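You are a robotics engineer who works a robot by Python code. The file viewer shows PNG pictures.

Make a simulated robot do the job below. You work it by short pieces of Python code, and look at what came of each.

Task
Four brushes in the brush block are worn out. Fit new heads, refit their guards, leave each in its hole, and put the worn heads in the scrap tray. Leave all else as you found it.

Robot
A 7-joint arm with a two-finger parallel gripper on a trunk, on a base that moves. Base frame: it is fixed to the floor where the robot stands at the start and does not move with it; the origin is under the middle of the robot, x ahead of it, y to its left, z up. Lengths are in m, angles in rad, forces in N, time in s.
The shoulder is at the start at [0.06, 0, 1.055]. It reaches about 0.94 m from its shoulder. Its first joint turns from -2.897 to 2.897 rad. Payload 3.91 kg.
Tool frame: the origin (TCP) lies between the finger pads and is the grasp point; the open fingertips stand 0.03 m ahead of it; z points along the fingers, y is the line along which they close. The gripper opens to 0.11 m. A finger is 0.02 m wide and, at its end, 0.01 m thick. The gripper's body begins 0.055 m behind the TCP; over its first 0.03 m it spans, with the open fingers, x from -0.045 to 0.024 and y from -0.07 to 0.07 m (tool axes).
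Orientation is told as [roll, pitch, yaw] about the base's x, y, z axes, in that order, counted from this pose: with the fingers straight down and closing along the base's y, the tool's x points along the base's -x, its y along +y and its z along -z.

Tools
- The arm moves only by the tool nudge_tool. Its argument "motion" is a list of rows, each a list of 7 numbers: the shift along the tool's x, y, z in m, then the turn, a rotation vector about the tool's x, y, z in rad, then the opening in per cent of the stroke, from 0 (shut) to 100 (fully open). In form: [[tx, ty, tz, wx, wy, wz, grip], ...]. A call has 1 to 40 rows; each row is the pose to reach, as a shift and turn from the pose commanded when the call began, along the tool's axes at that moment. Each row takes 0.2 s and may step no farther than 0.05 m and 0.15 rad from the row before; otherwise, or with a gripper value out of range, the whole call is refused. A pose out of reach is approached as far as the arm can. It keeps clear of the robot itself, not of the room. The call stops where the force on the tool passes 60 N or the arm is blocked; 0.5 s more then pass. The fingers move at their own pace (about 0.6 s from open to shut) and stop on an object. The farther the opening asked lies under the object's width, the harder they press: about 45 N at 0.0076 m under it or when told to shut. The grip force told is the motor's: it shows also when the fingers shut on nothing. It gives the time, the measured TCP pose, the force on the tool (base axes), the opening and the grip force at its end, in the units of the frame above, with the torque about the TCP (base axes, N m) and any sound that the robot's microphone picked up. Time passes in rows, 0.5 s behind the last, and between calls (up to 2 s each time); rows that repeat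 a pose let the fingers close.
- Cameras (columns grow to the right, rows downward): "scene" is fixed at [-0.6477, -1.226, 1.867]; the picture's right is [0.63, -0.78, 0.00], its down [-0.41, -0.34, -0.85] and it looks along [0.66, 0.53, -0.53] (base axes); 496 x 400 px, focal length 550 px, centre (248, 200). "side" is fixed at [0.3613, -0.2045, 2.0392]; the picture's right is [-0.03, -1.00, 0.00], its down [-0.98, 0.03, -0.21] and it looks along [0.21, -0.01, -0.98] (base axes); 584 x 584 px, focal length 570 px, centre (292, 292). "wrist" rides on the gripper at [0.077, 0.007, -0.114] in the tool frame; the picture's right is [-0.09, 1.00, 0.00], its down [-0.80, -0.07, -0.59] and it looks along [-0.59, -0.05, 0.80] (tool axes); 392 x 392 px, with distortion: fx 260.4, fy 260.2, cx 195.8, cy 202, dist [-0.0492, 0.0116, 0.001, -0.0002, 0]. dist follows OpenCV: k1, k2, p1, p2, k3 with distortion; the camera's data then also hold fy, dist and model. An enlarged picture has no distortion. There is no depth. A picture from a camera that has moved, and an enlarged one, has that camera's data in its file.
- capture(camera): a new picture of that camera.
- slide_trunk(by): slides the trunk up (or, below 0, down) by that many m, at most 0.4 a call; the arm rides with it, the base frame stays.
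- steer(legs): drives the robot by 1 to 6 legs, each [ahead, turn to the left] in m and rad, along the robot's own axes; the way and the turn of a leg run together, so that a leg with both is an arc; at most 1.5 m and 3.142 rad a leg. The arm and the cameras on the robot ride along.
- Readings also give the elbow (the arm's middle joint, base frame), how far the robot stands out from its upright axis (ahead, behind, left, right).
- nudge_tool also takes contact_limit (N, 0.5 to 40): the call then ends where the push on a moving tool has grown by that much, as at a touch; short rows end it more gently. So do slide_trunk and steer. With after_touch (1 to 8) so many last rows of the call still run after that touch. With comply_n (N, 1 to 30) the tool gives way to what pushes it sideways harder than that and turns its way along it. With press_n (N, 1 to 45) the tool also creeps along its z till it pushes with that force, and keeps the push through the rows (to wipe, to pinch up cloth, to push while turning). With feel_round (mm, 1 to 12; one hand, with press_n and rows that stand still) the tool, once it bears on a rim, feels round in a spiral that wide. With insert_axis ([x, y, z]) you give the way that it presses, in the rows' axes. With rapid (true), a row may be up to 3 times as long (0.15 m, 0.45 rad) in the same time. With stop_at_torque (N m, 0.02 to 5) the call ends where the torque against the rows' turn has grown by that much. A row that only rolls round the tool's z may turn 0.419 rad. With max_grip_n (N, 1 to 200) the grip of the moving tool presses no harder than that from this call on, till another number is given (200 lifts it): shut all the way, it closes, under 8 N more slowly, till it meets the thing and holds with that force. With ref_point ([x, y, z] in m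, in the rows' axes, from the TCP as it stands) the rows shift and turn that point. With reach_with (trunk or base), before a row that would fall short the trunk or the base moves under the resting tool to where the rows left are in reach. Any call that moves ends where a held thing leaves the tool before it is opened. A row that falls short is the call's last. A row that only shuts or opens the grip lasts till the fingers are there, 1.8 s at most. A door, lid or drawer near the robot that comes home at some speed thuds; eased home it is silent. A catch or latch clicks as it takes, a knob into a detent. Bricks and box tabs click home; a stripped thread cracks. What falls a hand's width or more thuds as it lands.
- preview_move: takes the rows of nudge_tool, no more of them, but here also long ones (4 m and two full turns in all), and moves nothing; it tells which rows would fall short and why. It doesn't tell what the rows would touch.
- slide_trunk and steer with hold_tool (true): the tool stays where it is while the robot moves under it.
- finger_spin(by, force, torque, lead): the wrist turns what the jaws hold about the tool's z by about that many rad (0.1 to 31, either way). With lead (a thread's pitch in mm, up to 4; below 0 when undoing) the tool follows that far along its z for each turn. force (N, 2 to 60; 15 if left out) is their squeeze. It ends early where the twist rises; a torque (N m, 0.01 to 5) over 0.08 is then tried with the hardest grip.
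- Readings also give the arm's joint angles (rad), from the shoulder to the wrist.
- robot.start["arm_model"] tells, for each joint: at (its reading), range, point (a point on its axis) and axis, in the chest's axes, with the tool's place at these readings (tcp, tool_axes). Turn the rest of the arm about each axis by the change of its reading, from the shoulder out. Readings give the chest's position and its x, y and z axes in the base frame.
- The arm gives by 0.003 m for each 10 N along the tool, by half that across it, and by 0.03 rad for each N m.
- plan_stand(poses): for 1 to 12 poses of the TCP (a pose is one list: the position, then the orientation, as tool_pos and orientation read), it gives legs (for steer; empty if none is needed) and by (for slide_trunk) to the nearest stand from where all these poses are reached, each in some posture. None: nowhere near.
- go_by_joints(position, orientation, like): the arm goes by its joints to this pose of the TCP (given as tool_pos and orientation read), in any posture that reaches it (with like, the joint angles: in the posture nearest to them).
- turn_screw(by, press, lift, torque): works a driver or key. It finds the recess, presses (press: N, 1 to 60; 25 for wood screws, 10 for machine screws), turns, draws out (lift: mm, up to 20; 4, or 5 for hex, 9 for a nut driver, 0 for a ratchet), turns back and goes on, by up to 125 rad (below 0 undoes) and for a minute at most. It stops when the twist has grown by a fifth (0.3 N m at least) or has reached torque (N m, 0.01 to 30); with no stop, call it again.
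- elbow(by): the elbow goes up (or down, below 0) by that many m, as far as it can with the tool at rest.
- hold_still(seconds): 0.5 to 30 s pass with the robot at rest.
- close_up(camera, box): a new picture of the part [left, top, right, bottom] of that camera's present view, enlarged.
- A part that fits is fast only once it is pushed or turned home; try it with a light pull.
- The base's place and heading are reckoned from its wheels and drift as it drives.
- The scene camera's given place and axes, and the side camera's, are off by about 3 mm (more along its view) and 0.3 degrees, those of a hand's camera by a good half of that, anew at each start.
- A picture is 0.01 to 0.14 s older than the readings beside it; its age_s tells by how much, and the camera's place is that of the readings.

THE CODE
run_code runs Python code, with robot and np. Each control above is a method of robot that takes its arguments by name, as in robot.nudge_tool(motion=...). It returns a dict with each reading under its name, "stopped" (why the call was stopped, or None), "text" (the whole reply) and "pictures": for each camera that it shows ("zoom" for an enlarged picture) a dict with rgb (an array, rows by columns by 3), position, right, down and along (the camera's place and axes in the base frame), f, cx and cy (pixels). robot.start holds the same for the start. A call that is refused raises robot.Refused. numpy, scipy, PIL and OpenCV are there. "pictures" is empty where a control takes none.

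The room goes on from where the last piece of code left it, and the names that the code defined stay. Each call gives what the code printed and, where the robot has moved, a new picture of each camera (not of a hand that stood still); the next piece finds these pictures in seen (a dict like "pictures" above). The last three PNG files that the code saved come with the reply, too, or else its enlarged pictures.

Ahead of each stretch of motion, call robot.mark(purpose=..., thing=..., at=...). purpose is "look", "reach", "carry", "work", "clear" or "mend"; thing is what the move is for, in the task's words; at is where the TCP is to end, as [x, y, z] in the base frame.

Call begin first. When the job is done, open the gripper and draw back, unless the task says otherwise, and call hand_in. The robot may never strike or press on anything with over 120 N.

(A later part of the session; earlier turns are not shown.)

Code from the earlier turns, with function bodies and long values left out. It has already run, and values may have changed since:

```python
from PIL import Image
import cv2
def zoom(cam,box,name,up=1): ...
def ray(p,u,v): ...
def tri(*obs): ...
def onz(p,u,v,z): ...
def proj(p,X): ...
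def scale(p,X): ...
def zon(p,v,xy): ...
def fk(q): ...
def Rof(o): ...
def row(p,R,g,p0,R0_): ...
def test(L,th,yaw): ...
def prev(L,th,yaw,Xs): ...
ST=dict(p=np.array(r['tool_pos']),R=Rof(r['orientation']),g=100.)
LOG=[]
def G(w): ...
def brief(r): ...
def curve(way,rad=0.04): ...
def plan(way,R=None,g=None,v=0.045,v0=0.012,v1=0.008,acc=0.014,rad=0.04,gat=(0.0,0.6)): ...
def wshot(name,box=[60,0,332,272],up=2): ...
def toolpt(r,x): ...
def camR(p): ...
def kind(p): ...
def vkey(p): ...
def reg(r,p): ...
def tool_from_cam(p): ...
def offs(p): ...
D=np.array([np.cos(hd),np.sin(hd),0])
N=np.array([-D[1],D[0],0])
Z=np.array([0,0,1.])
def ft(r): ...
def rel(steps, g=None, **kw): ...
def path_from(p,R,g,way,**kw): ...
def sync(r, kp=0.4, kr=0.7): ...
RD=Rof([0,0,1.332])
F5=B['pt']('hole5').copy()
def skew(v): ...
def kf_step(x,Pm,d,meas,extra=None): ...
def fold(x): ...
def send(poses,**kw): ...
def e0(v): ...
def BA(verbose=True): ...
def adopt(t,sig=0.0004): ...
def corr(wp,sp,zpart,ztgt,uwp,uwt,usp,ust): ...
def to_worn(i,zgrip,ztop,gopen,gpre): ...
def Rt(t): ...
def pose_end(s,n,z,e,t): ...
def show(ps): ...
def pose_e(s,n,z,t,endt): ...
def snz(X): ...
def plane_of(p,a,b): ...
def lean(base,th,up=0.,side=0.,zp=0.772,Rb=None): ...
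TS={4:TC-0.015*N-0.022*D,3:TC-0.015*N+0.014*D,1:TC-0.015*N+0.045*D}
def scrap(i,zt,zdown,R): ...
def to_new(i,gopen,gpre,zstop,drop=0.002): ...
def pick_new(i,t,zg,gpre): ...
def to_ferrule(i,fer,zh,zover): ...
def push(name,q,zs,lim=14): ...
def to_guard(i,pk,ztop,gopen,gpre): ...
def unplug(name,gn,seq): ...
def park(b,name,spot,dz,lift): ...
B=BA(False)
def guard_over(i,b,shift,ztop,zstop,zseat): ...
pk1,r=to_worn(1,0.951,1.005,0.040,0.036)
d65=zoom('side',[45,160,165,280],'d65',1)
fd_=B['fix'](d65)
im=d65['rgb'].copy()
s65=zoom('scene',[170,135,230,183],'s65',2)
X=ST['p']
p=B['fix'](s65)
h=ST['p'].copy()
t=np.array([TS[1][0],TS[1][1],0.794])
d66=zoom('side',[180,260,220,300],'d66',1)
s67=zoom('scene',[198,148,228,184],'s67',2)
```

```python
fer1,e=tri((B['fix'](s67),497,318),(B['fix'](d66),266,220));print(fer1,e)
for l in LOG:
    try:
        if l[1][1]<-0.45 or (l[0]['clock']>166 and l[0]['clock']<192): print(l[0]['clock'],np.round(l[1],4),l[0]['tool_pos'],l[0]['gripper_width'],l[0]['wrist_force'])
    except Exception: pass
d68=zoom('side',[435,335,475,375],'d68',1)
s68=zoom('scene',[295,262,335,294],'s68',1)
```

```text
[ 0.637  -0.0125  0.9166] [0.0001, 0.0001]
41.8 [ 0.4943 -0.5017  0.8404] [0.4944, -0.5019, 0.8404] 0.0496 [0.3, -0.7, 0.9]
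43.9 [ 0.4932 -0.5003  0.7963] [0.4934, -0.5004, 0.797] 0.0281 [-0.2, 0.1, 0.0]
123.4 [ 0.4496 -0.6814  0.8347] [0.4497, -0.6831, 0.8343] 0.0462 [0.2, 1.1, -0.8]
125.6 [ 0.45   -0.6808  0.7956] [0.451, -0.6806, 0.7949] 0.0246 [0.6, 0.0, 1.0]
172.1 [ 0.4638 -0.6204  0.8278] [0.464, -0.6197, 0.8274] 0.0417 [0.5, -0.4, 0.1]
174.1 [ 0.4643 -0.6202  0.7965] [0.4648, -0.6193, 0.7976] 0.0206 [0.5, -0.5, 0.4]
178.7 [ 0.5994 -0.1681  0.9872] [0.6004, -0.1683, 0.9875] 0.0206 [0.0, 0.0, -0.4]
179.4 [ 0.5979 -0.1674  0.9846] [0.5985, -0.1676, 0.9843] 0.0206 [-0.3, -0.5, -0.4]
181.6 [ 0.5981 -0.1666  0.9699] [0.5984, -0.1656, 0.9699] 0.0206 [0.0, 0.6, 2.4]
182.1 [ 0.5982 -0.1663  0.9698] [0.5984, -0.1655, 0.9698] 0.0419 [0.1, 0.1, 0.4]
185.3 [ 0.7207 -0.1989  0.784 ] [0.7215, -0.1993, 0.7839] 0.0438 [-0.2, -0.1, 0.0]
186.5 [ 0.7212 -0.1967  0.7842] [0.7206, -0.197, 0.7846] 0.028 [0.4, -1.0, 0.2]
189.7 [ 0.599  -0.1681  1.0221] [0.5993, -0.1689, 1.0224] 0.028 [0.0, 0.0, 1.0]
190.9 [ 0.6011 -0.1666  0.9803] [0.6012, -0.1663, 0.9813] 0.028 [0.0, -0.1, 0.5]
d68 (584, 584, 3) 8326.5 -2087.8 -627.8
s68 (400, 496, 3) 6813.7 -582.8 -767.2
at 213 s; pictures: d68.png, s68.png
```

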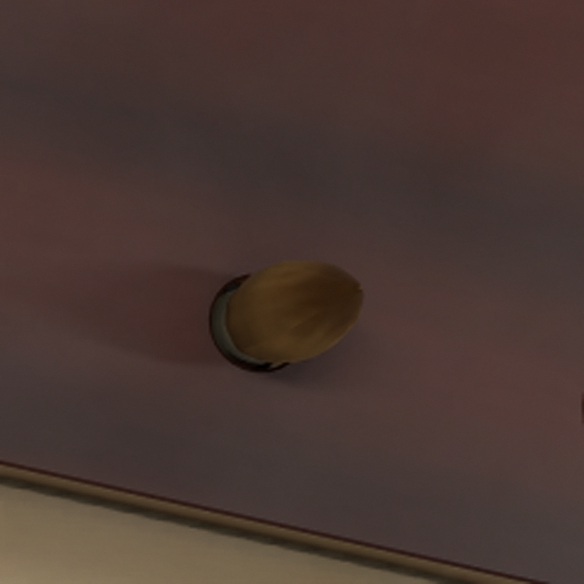

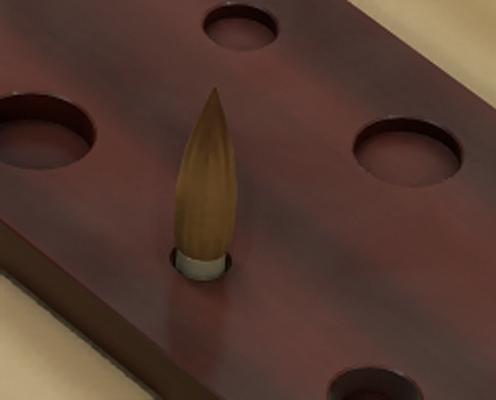

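```python
r=to_new(1,0.030,0.038,0.796)
w69=wshot('w69',[125,100,265,240],2);reg(r,w69)
s69=zoom('scene',[290,255,340,295],'s69',2)
s70=zoom('scene',[170,135,230,183],'s70',1)
```

```text
t 213.9 pos [0.8016, 0.1955, 0.7924] ori [0.005, 0.0, 1.331] F [-0.6, 0.9, -0.3] T [0.04, -0.01, 0.03] w 0.0302 gf 0.0 stop None
    joint angles: [-0.81, 1.103, 0.438, 1.272, -0.513, 0.878, -0.55]
    elbow: [0.5848, 0.0038, 1.1953]
    joints allow a turn about the tool's z of: [4.363, -2.793]
    err [ 0.5341  0.8316  0.184   0.9974  4.852  -0.9687] belief [0.8011 0.1948 0.7923]
lowest over the row 1.0571350838764255 28
t 220.0 pos [0.4784, -0.5613, 0.7956] ori [0.004, 0.002, 1.333] F [0.0, 0.1, 0.2] T [-0.01, 0.01, 0.02] w 0.0375 gf 0.1 stop None
    joint angles: [0.623, 0.852, 0.143, 1.742, -0.209, 0.564, -2.267]
    elbow: [0.3555, -0.3795, 1.2786]
    joints allow a turn about the tool's z of: [6.283, -1.396]
    err [-0.3556 -0.9375 -0.4    -0.9993  4.3591  0.996 ] belief [ 0.4787 -0.5605  0.7959]
w69 (784, 784, 3) 1441.4 396.2 572.0
s69 (800, 992, 3) 10902.0 -833.2 -1088.0
s70 (400, 496, 3) 4542.5 644.8 538.9
at 220 s; pictures: scene, wrist, side, w69.png, s69.png, s70.png
```

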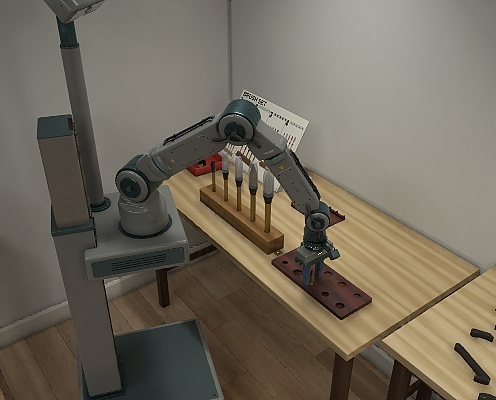

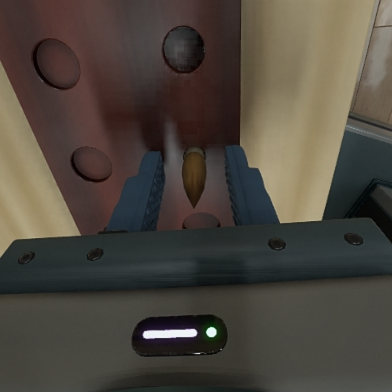

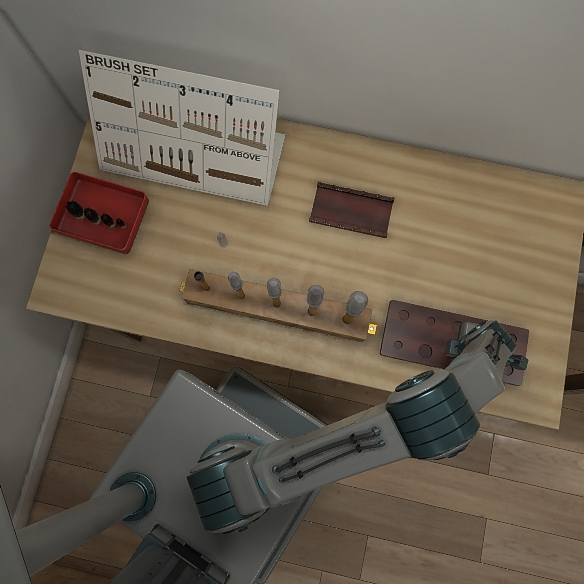

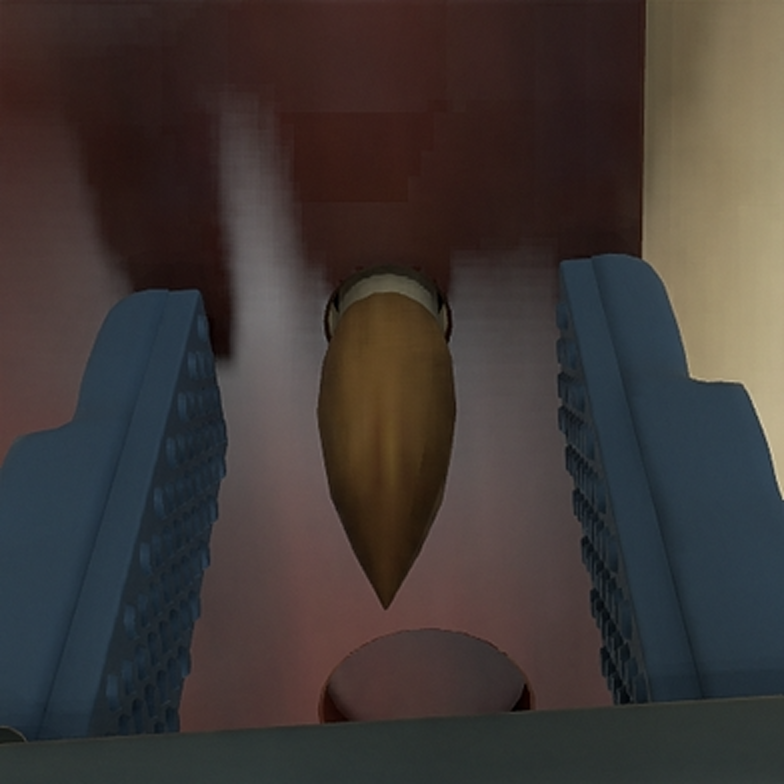

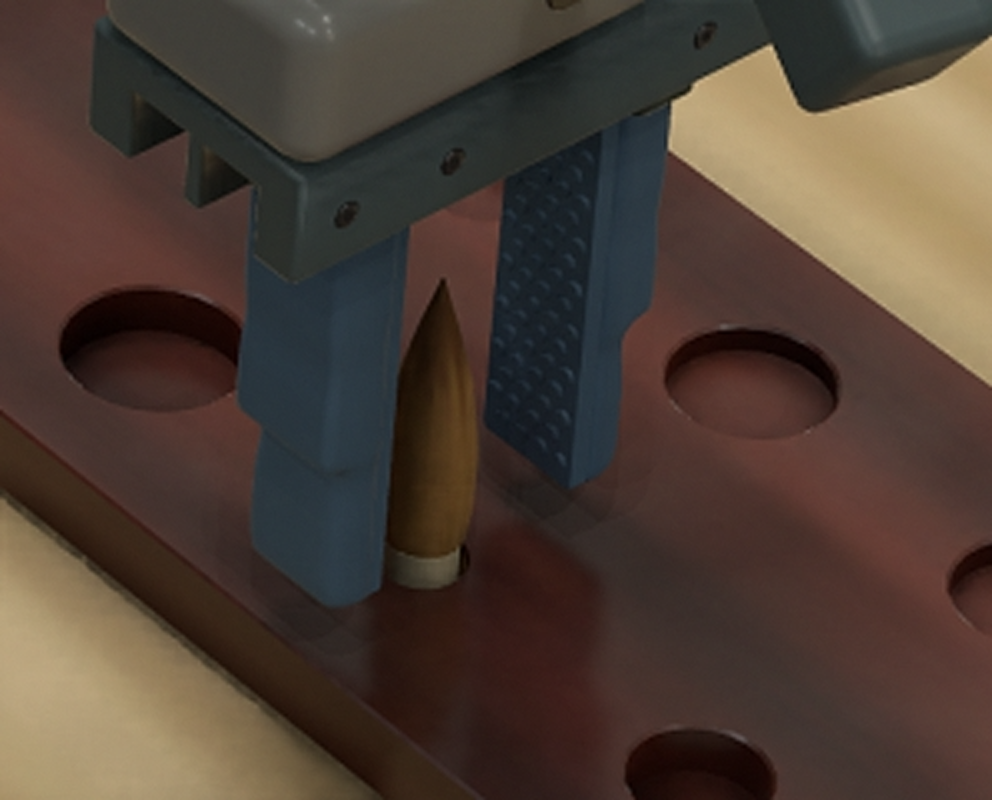

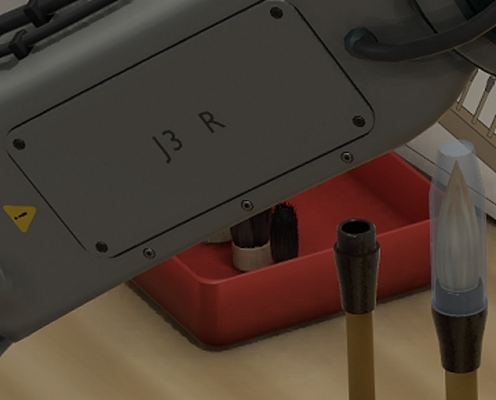

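```python
q=ST['p'].copy()
r=send([(q,RD,0.)],max_grip_n=30)
assert 0.011<r['gripper_width']<0.018
hv=np.array([fer1[0],fer1[1],0.969]);a=np.r_[(F5+0.10*D)[:2],1.12]
robot.mark(purpose="carry",thing="new head for brush 1",at=[fer1[0],fer1[1],0.952])
ps=plan([[q[0],q[1],0.92],a,[hv[0],hv[1],1.065],hv],R=RD,rad=[0.06,0.06,0.045],v0=0.008,v1=0.005)
for i,top in ((5,1.037),(4,1.021),(3,1.005),(2,0.9895)):
    c=min(p[2] for p,_,_ in ps if abs((p-B['pt']('hole%d'%i))@D)<0.04)-0.047-top;print(i,c);assert c>0.012
r=send(ps)
w71=wshot('w71',[150,95,240,185],3);reg(r,w71)
s71=zoom('scene',[198,143,228,179],'s71',2)
```

```text
t 221.2 pos [0.4779, -0.5615, 0.7956] ori [0.004, 0.002, 1.333] F [-0.3, 0.6, 0.6] T [0.01, 0.02, -0.01] w 0.0132 gf 29.6 stop None
    mean force: [-0.05, 0.18, 0.0]
    joint angles: [0.623, 0.852, 0.143, 1.74, -0.209, 0.565, -2.267]
    elbow: [0.3543, -0.3801, 1.2793]
    joints allow a turn about the tool's z of: [6.283, -1.396]
    err [-0.8053 -0.9951 -0.296  -0.9993  4.3591  0.996 ] belief [ 0.4785 -0.5606  0.7958]
5 0.023219144297906613
4 0.02782080635396178
3 0.03242246841001717
2 0.03652413046607239
t 226.2 pos [0.6367, -0.0118, 0.9686] ori [0.001, 0.0, 1.331] F [-0.2, -0.1, -0.3] T [0.02, 0.0, -0.02] w 0.0132 gf 29.4 stop None
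    joint angles: [-0.22, 0.342, 0.651, 2.133, -0.3, 0.754, -0.852]
    elbow: [0.3954, -0.1258, 1.4027]
    joints allow a turn about the tool's z of: [5.236, -2.967]
    err [-0.341   0.6701 -0.4     0.237   0.9715 -1.    ] belief [ 0.637  -0.0124  0.9689]
w71 (1176, 1176, 3) 3354.6000000000004 597.9000000000001 1394.4
s71 (800, 992, 3) 12211.0 1273.8 1266.6
at 226 s; pictures: scene, wrist, side, w71.png, s71.png
```

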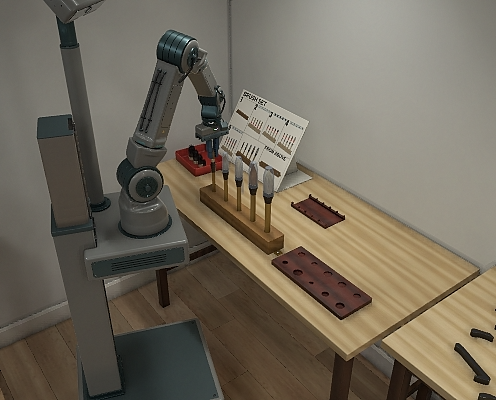

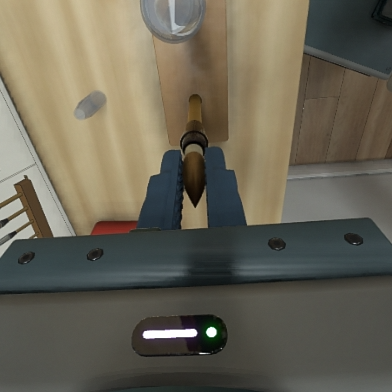

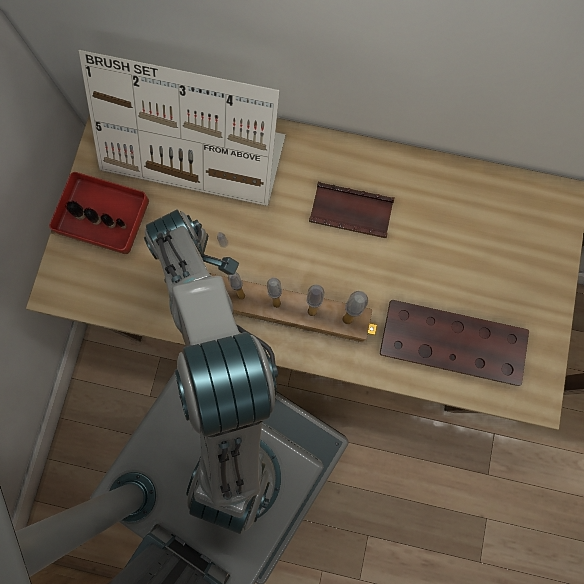

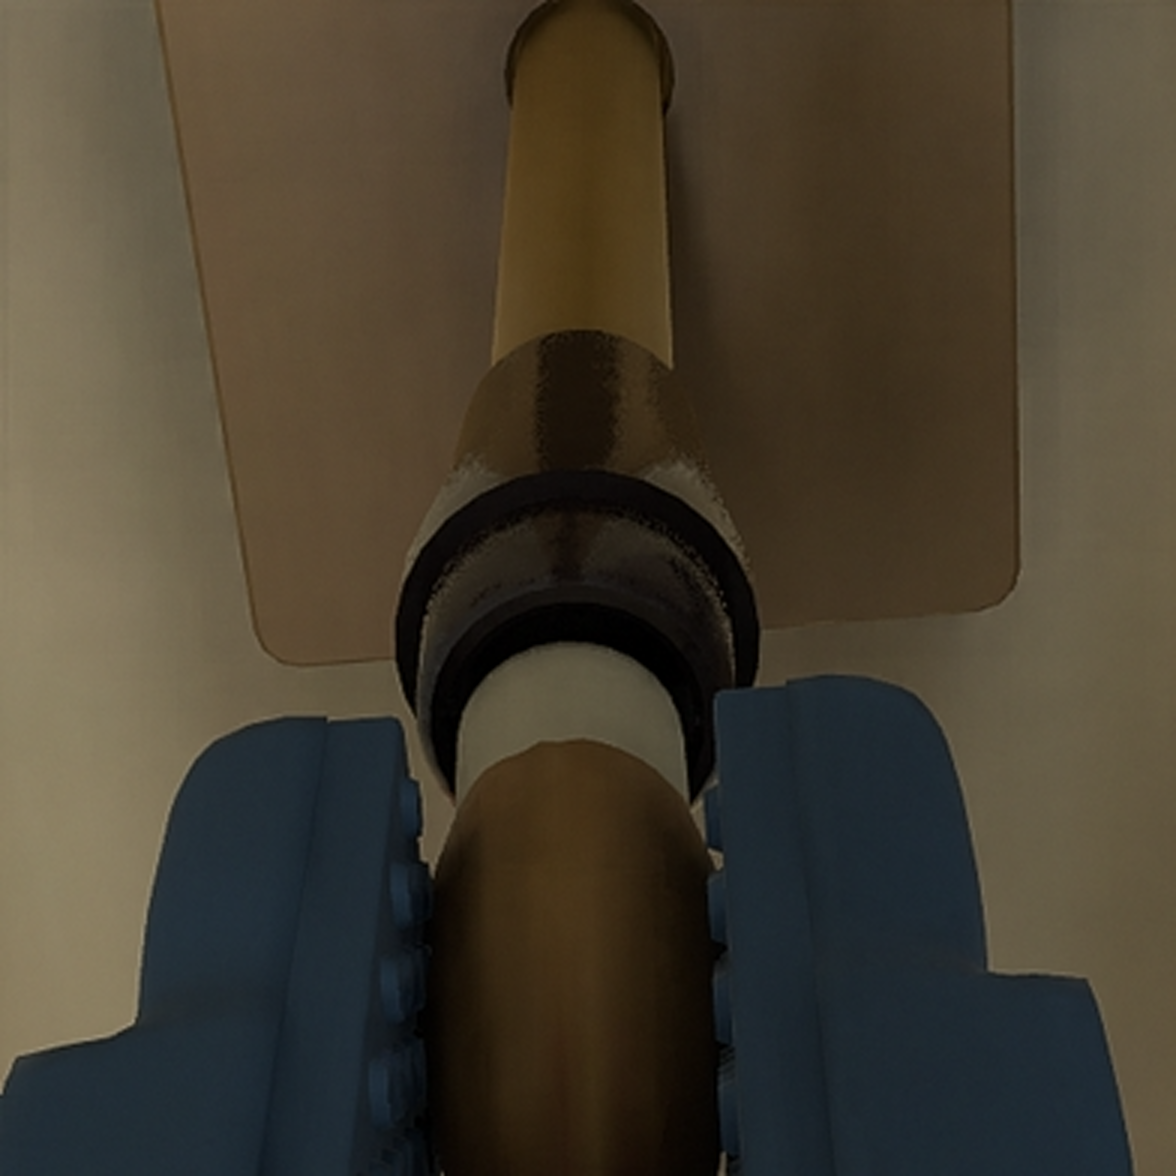

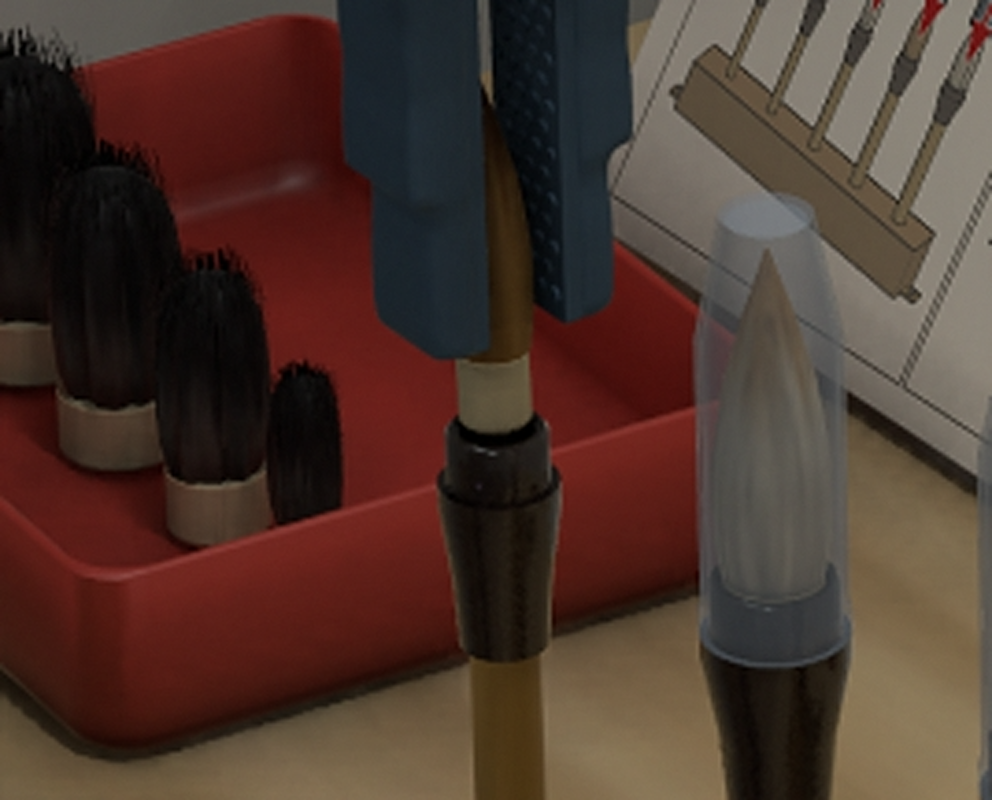

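```python
dc=corr(w71,s71,0.9185,0.9166,571,575,496,498)
r=push("new head for brush 1",ST['p']+dc,(0.967,0.964,0.961,0.958,0.956,0.954,0.952,0.950,0.948))
s72=zoom('scene',[198,143,228,179],'s72',2)
w72=wshot('w72',[150,95,240,185],2)
```

```text
corr N,D mm [-0.2833  0.9077] raw [0.1985 0.2656]
t 228.8 pos [0.6363, -0.0133, 0.9547] ori [0.001, 0.0, 1.331] F [0.0, -0.9, 2.2] T [-0.02, 0.05, -0.01] w 0.0132 gf 29.9 stop stopped in row 9: the force on the tool changed by as much as was asked; the commanded pose now lies on the row's line, as far along as the tool got
    joint angles: [-0.237, 0.368, 0.634, 2.145, -0.328, 0.721, -0.827]
    elbow: [0.4037, -0.1274, 1.396]
    joints allow a turn about the tool's z of: [5.236, -2.967]
    heard: snap
    stopped in row 9: the force on the tool changed by as much as was asked; the commanded pose now lies on the row's line, as far along as the tool got
    err [-0.1899 -0.1274  0.      0.237   0.9715 -1.    ] belief [ 0.6365 -0.0132  0.9547]
s72 (800, 992, 3) 12211.0 1273.8 1266.6
w72 (784, 784, 3) 2236.4 398.6 929.6
at 229 s; pictures: scene, wrist, side, s72.png, w72.png
```

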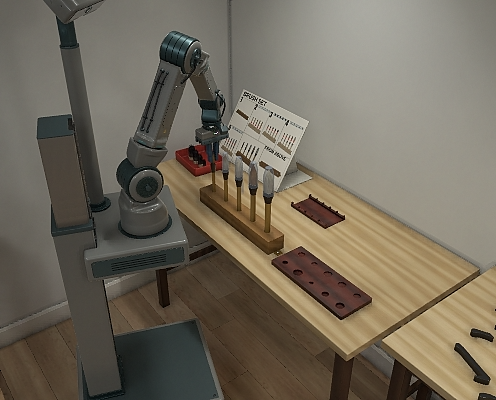

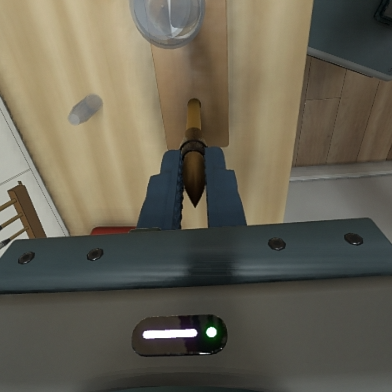

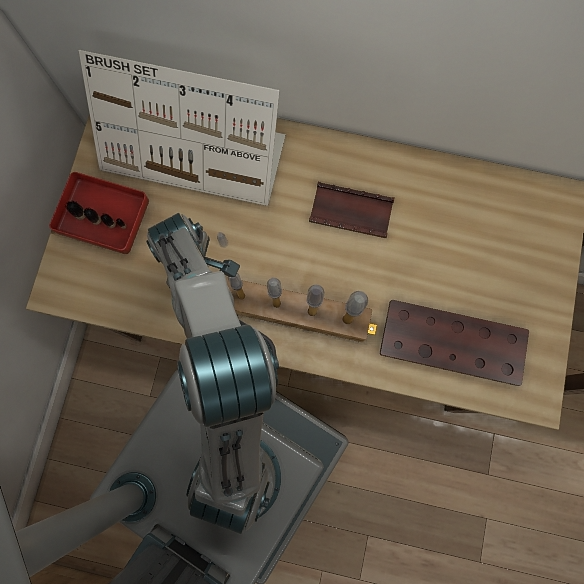

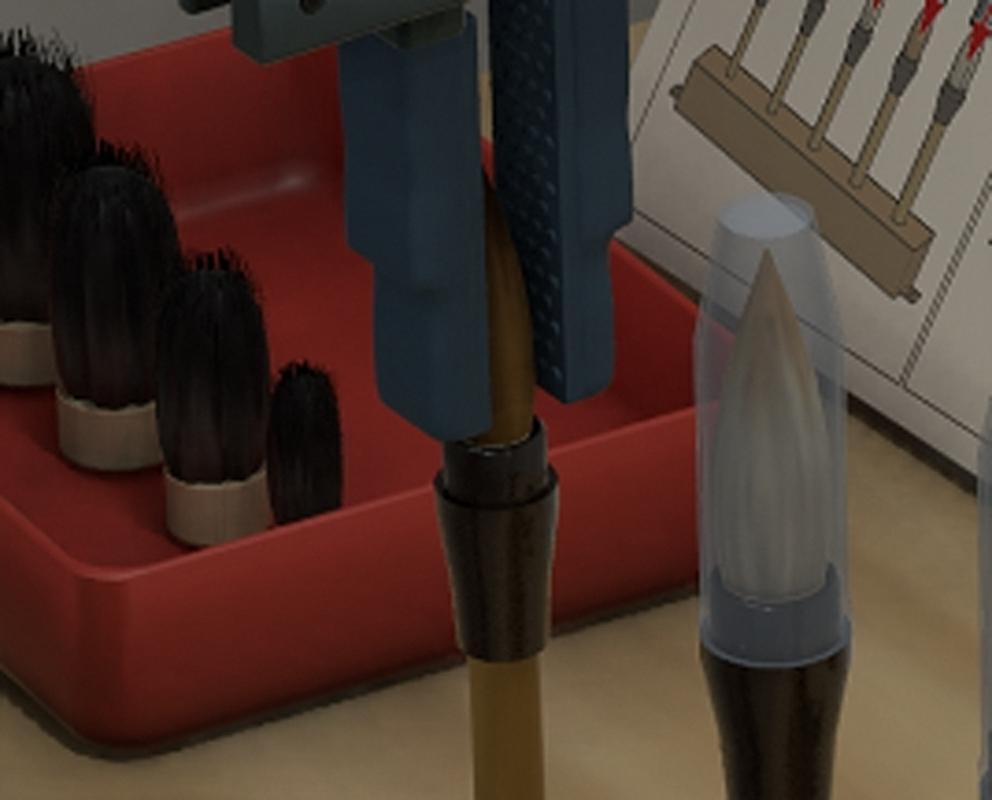

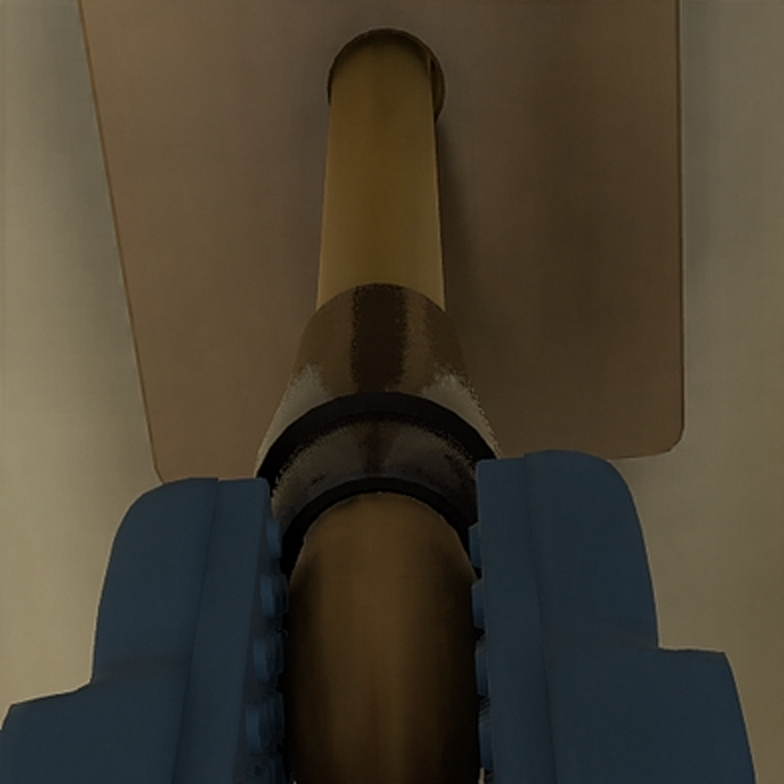

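```python
b1s,r=to_guard(1,pk1,1.022,0.038,0.040)
w73=wshot('w73',[125,100,265,240],2);reg(r,w73)
s73=zoom('scene',[198,143,228,179],'s73',2)
d73=zoom('side',[180,260,220,300],'d73',1)
```

```text
t 229.4 pos [0.6366, -0.0131, 0.9541] ori [0.003, 0.0, 1.331] F [0.8, 0.1, 0.3] T [0.0, -0.03, 0.01] w 0.038 gf 0.0 stop None
    mean force: [0.22, 0.3, 0.56]
    joint angles: [-0.237, 0.372, 0.632, 2.145, -0.33, 0.719, -0.827]
    elbow: [0.4055, -0.1291, 1.402]
    joints allow a turn about the tool's z of: [5.236, -2.967]
    err [ 0.1101  0.0726 -0.6     0.7111  2.9145 -1.    ] belief [ 0.6365 -0.0132  0.9541]
t 232.3 pos [0.7587, -0.0417, 0.78] ori [-0.001, 0.0, 1.331] F [-0.2, -0.6, -1.3] T [0.0, 0.0, 0.02] w 0.0401 gf 0.0 stop None
    joint angles: [-0.393, 0.915, 0.387, 1.759, -0.576, 0.581, -0.782]
    elbow: [0.5599, -0.1388, 1.2592]
    joints allow a turn about the tool's z of: [5.061, -2.618]
    err [ 0.39   -0.1942 -0.1026 -0.237  -0.9715 -1.    ] belief [ 0.7584 -0.0415  0.7801]
w73 (784, 784, 3) 1441.4 396.2 572.0
s73 (800, 992, 3) 12211.0 1273.8 1266.6
d73 (584, 584, 3) 8326.5 1635.2 467.2
at 232 s; pictures: scene, wrist, side, w73.png, s73.png, d73.png
```

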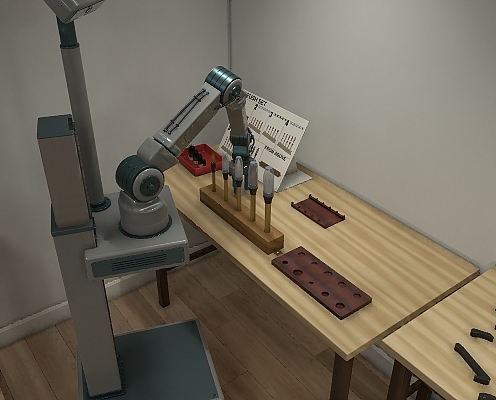

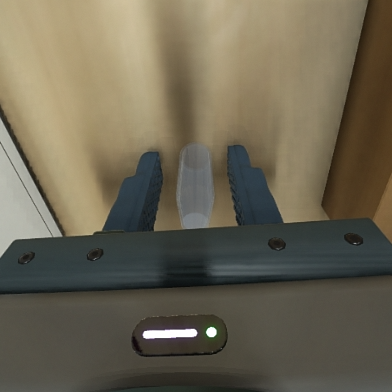

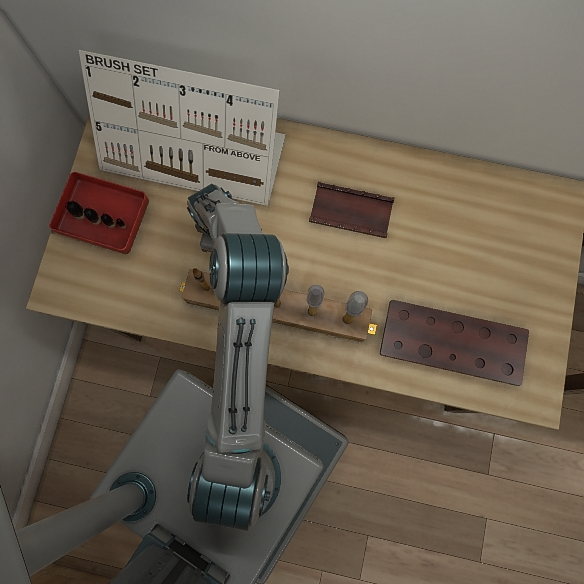

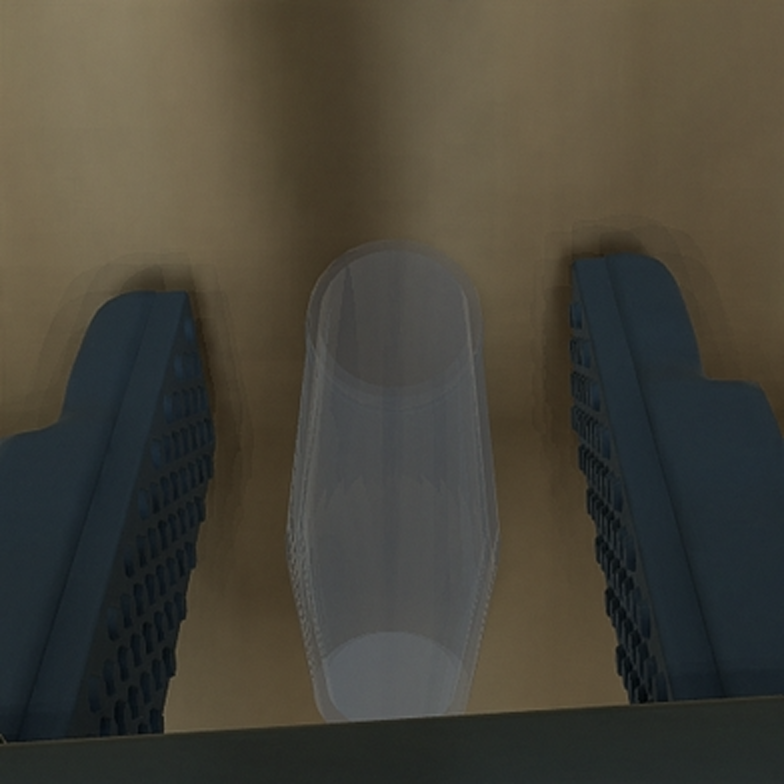

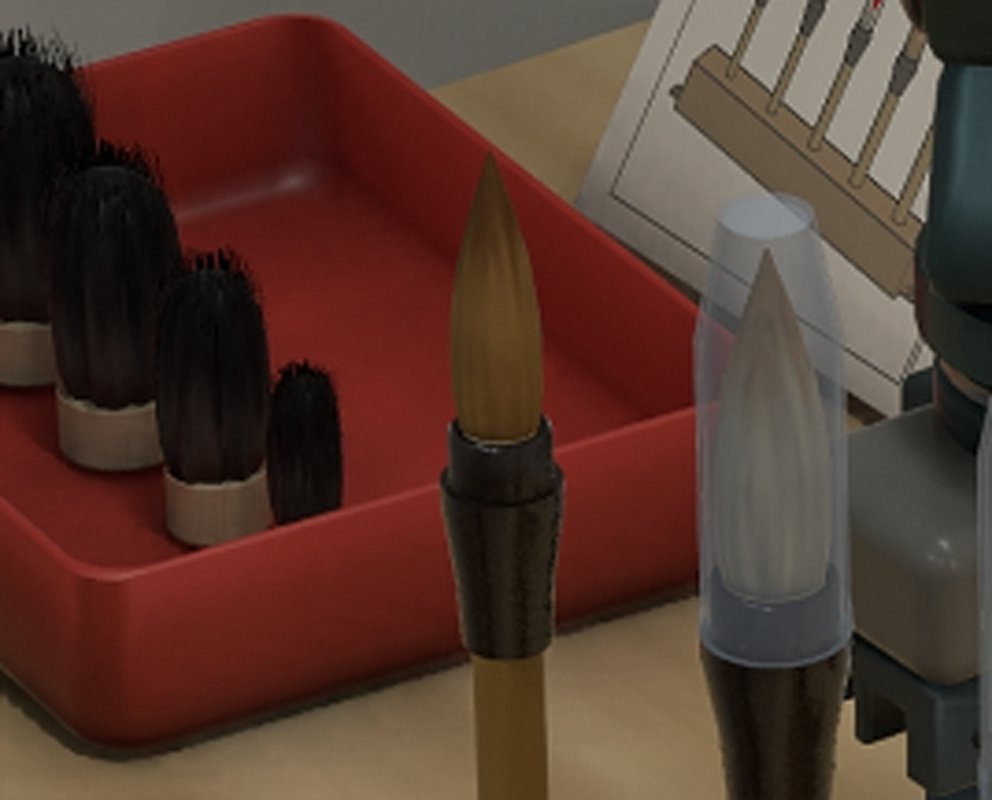

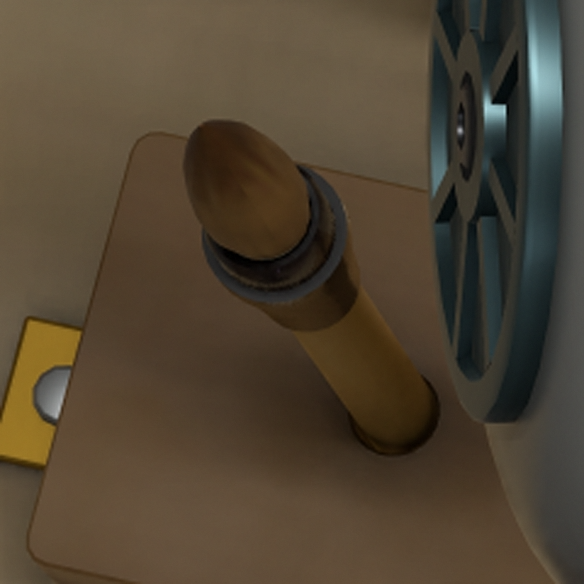

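```python
fs_,fd_=B['fix'](s73),B['fix'](d73)
sh,e=tri((fs_,502,480),(fd_,276,236));print('shoulder',sh,e, 'b1s',b1s)
nk,e=tri((fs_,499,429),(fd_,264,216));print('neck',nk,e)
tg=(sh+nk)/2
assert np.linalg.norm(tg[:2]-b1s[:2])<0.003
tg=0.6*tg+0.4*(b1s+np.r_[(tg-fer1)[:2],0]*0)   # blend with the hand's own reading at the head's seat
tg=np.array([tg[0],tg[1],0.948]);print(tg)
r=guard_over(1,tg,-0.0008*N,1.028,0.961,0.947)
w74=wshot('w74',[150,95,240,185],3);reg(r,w74)
s74=zoom('scene',[198,143,228,179],'s74',2)
```

```text
shoulder [ 0.6373 -0.0125  0.9071] [0.0002, 0.0002] b1s [ 0.6365 -0.0132  0.9541]
neck [ 0.6378 -0.0122  0.9162] [0.0001, 0.0001]
[ 0.6371 -0.0127  0.948 ]
t 234.1 pos [0.7572, -0.0421, 0.7798] ori [0.001, 0.0, 1.331] F [-0.7, 0.0, 0.2] T [-0.04, -0.02, -0.03] w 0.0197 gf 21.6 stop None
    joint angles: [-0.394, 0.911, 0.387, 1.763, -0.576, 0.581, -0.778]
    elbow: [0.5623, -0.1394, 1.2594]
    joints allow a turn about the tool's z of: [5.061, -2.618]
    err [-0.4065 -0.7439 -0.256   0.237   0.9715 -1.    ] belief [ 0.7575 -0.0415  0.78  ]
t 236.8 pos [0.6386, -0.0106, 0.9593] ori [0.001, 0.0, 1.331] F [0.2, 0.1, -0.4] T [0.0, -0.03, 0.02] w 0.0197 gf 21.1 stop None
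    joint angles: [-0.241, 0.36, 0.632, 2.135, -0.316, 0.738, -0.838]
    elbow: [0.4009, -0.123, 1.3991]
    joints allow a turn about the tool's z of: [5.236, -2.967]
    err [ 1.4798  2.0641 -1.7     0.237   0.9715 -1.    ] belief [ 0.6374 -0.0123  0.9605]
w74 (1176, 1176, 3) 3354.6000000000004 597.9000000000001 1394.4
s74 (800, 992, 3) 12211.0 1273.8 1266.6
at 237 s; pictures: scene, wrist, side, w74.png, s74.png
```

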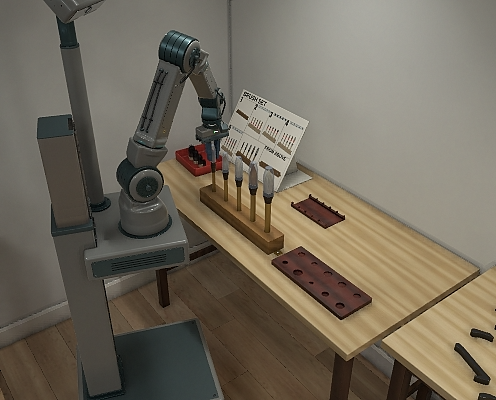

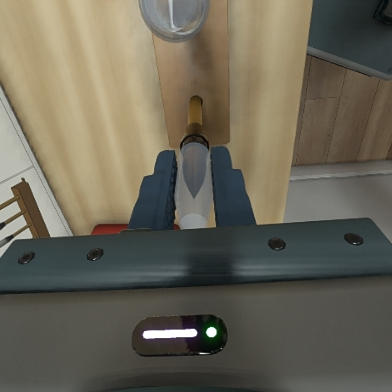

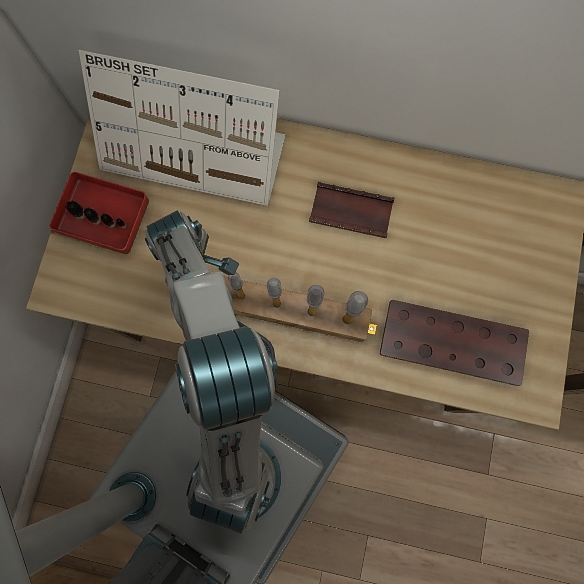

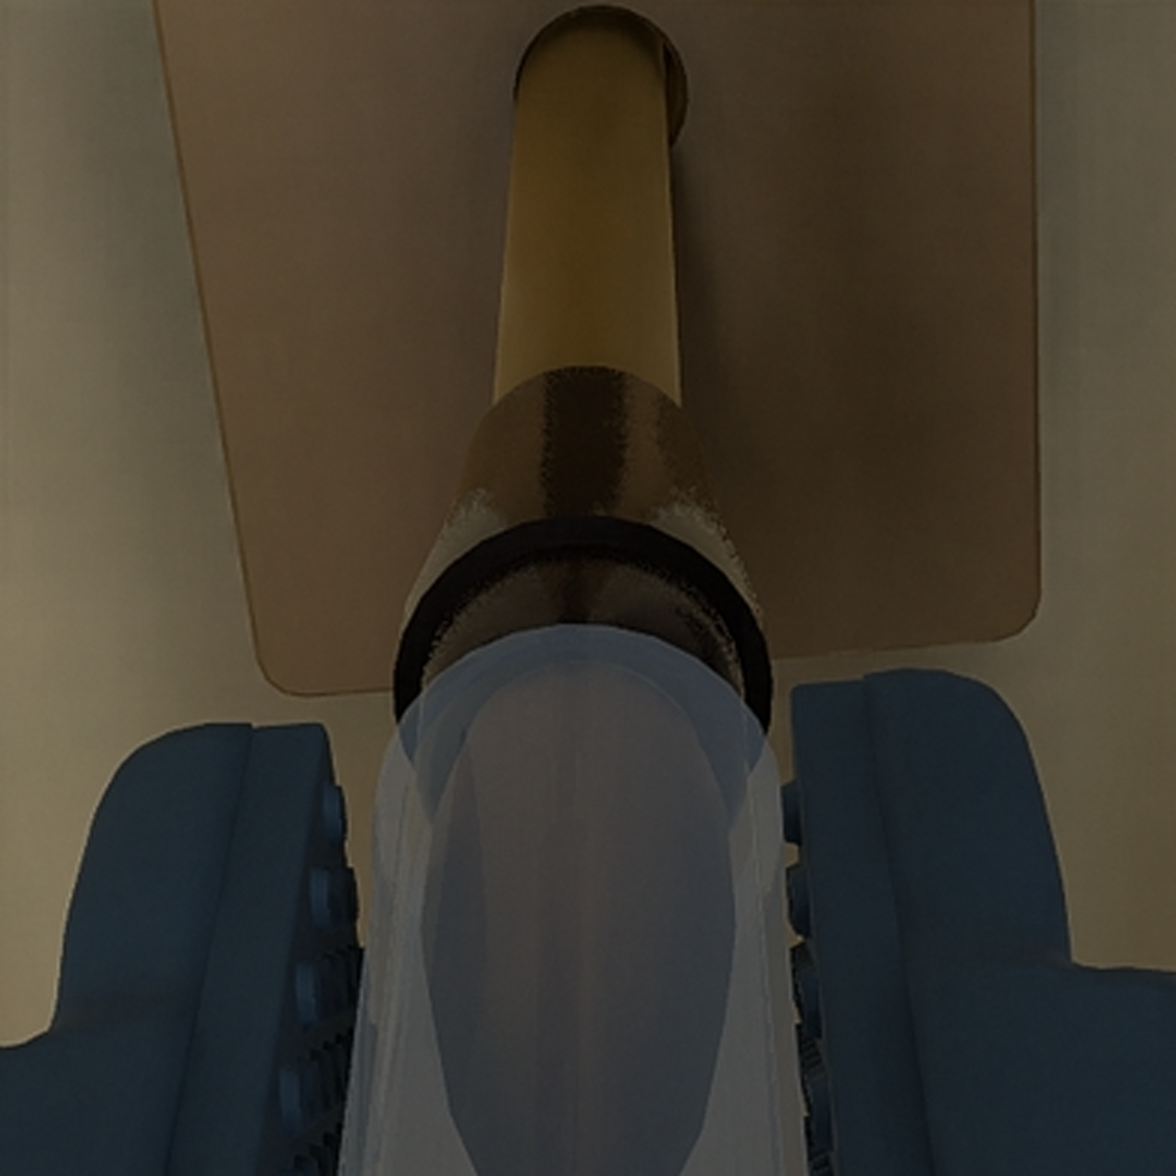

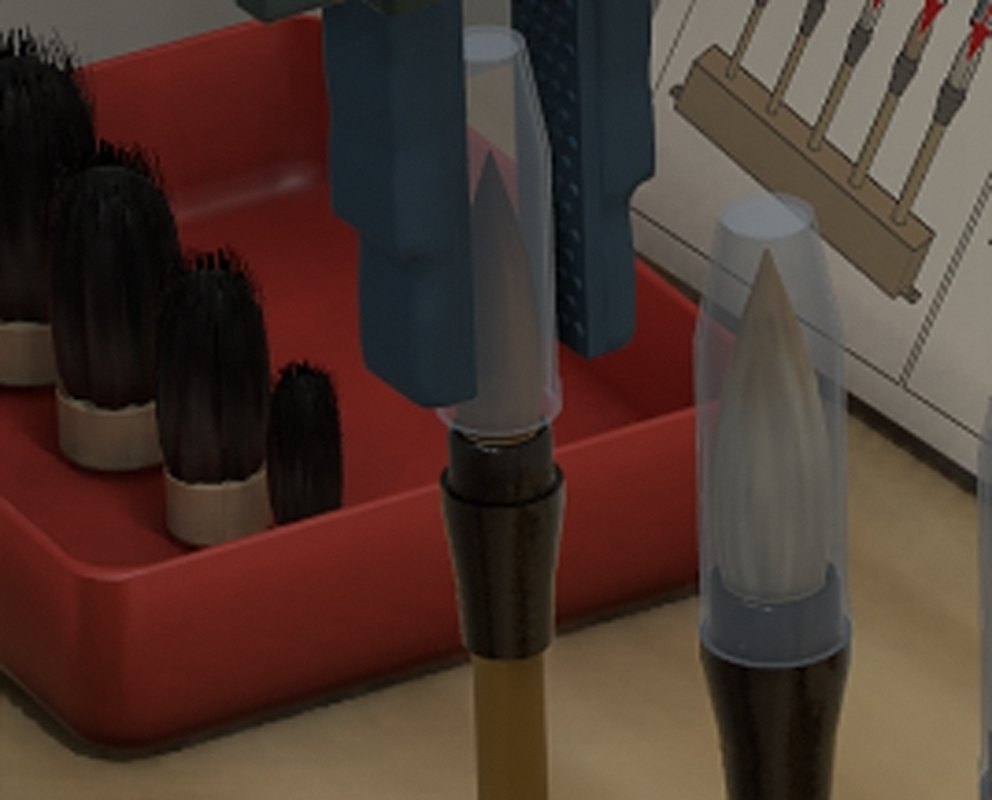

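```python
dc=corr(w74,s74,0.920,0.907,579,583,499,503)
dc=np.clip(dc,-0.0007,0.0007)
r=push("guard of brush 1",ST['p']+dc,(0.958,0.955,0.952,0.950,0.948,0.946,0.944,0.942,0.940))
s75=zoom('scene',[198,143,228,179],'s75',2)
```

```text
corr N,D mm [-0.1968  0.7336] raw [0.1313 0.2417]
t 239.3 pos [0.6372, -0.0133, 0.9469] ori [-0.001, 0.0, 1.331] F [0.5, -0.3, 2.8] T [0.06, 0.01, 0.03] w 0.0197 gf 21.9 stop stopped in row 9: the force on the tool changed by as much as was asked; the commanded pose now lies on the row's line, as far along as the tool got
    joint angles: [-0.253, 0.382, 0.616, 2.149, -0.34, 0.703, -0.819]
    elbow: [0.4092, -0.1273, 1.3969]
    joints allow a turn about the tool's z of: [5.236, -2.967]
    heard: snap
    stopped in row 9: the force on the tool changed by as much as was asked; the commanded pose now lies on the row's line, as far along as the tool got
    err [ 0.196  -0.3177  0.     -0.237  -0.9715 -1.    ] belief [ 0.637  -0.013   0.9469]
s75 (800, 992, 3) 12211.0 1273.8 1266.6
at 239 s; pictures: scene, wrist, side, s75.png
```

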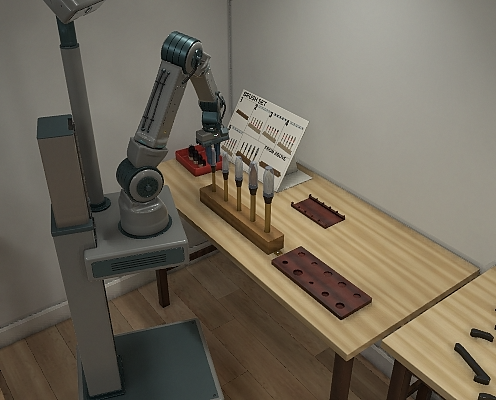

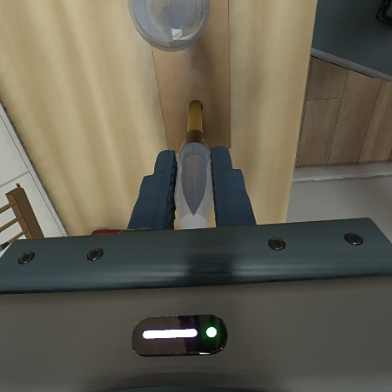

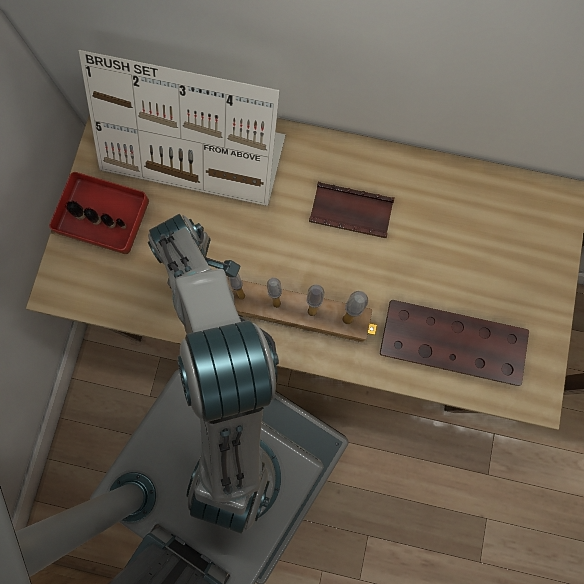

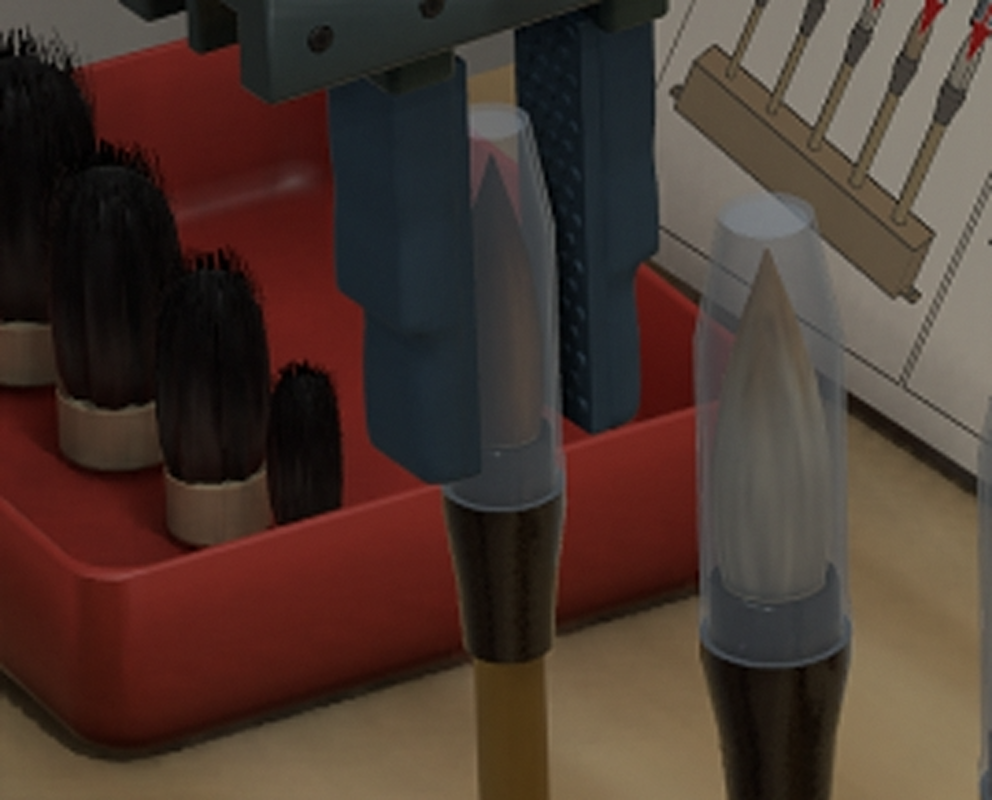

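```python
q=ST['p'].copy();e=q+0.17*Z-0.09*D
robot.mark(purpose="clear",thing="guard of brush 1",at=list(e))
send([(q,ST['R'],G(0.050))])
r=send(plan([q+0.11*Z,e],R=RD,g=100.,rad=[0.05],v0=0.015,gat=(0.0,0.7)))
s76=zoom('scene',[190,145,300,260],'s76',2)
d76=zoom('side',[170,210,390,430],'d76',2)
d77=zoom('side',[40,150,170,280],'d77',1)
```

```text
t 239.9 pos [0.6367, -0.0141, 0.9462] ori [0.001, 0.0, 1.331] F [0.0, -0.6, 0.1] T [0.01, -0.02, 0.01] w 0.05 gf 0.0 stop None
    mean force: [-0.07, -0.52, 0.87]
    joint angles: [-0.253, 0.384, 0.614, 2.154, -0.342, 0.698, -0.817]
    elbow: [0.4092, -0.1273, 1.3969]
    joints allow a turn about the tool's z of: [5.236, -2.967]
    err [-0.304  -1.1177 -0.7     0.237   0.9715 -1.    ] belief [ 0.6369 -0.0132  0.9463]
t 242.0 pos [0.6583, 0.0749, 1.1174] ori [-0.005, 0.0, 1.33] F [-0.4, -0.7, -0.5] T [-0.02, 0.0, 0.02] w 0.1102 gf 0.1 stop None
    joint angles: [-0.33, 0.251, 0.756, 1.768, -0.188, 1.19, -0.777]
    elbow: [0.3655, -0.098, 1.4161]
    joints allow a turn about the tool's z of: [3.84, -2.967]
    err [ 0.0537  0.425   0.5    -1.1875 -4.8569 -2.    ] belief [0.6582 0.0746 1.1171]
s76 (800, 992, 3) 3822.6 516.8 382.6
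d76 (1168, 1168, 3) 3027.8 647.8 435.4
d77 (584, 584, 3) 2562.0 1132.1 637.9
at 242 s; pictures: scene, wrist, side, s76.png, d76.png, d77.png
```

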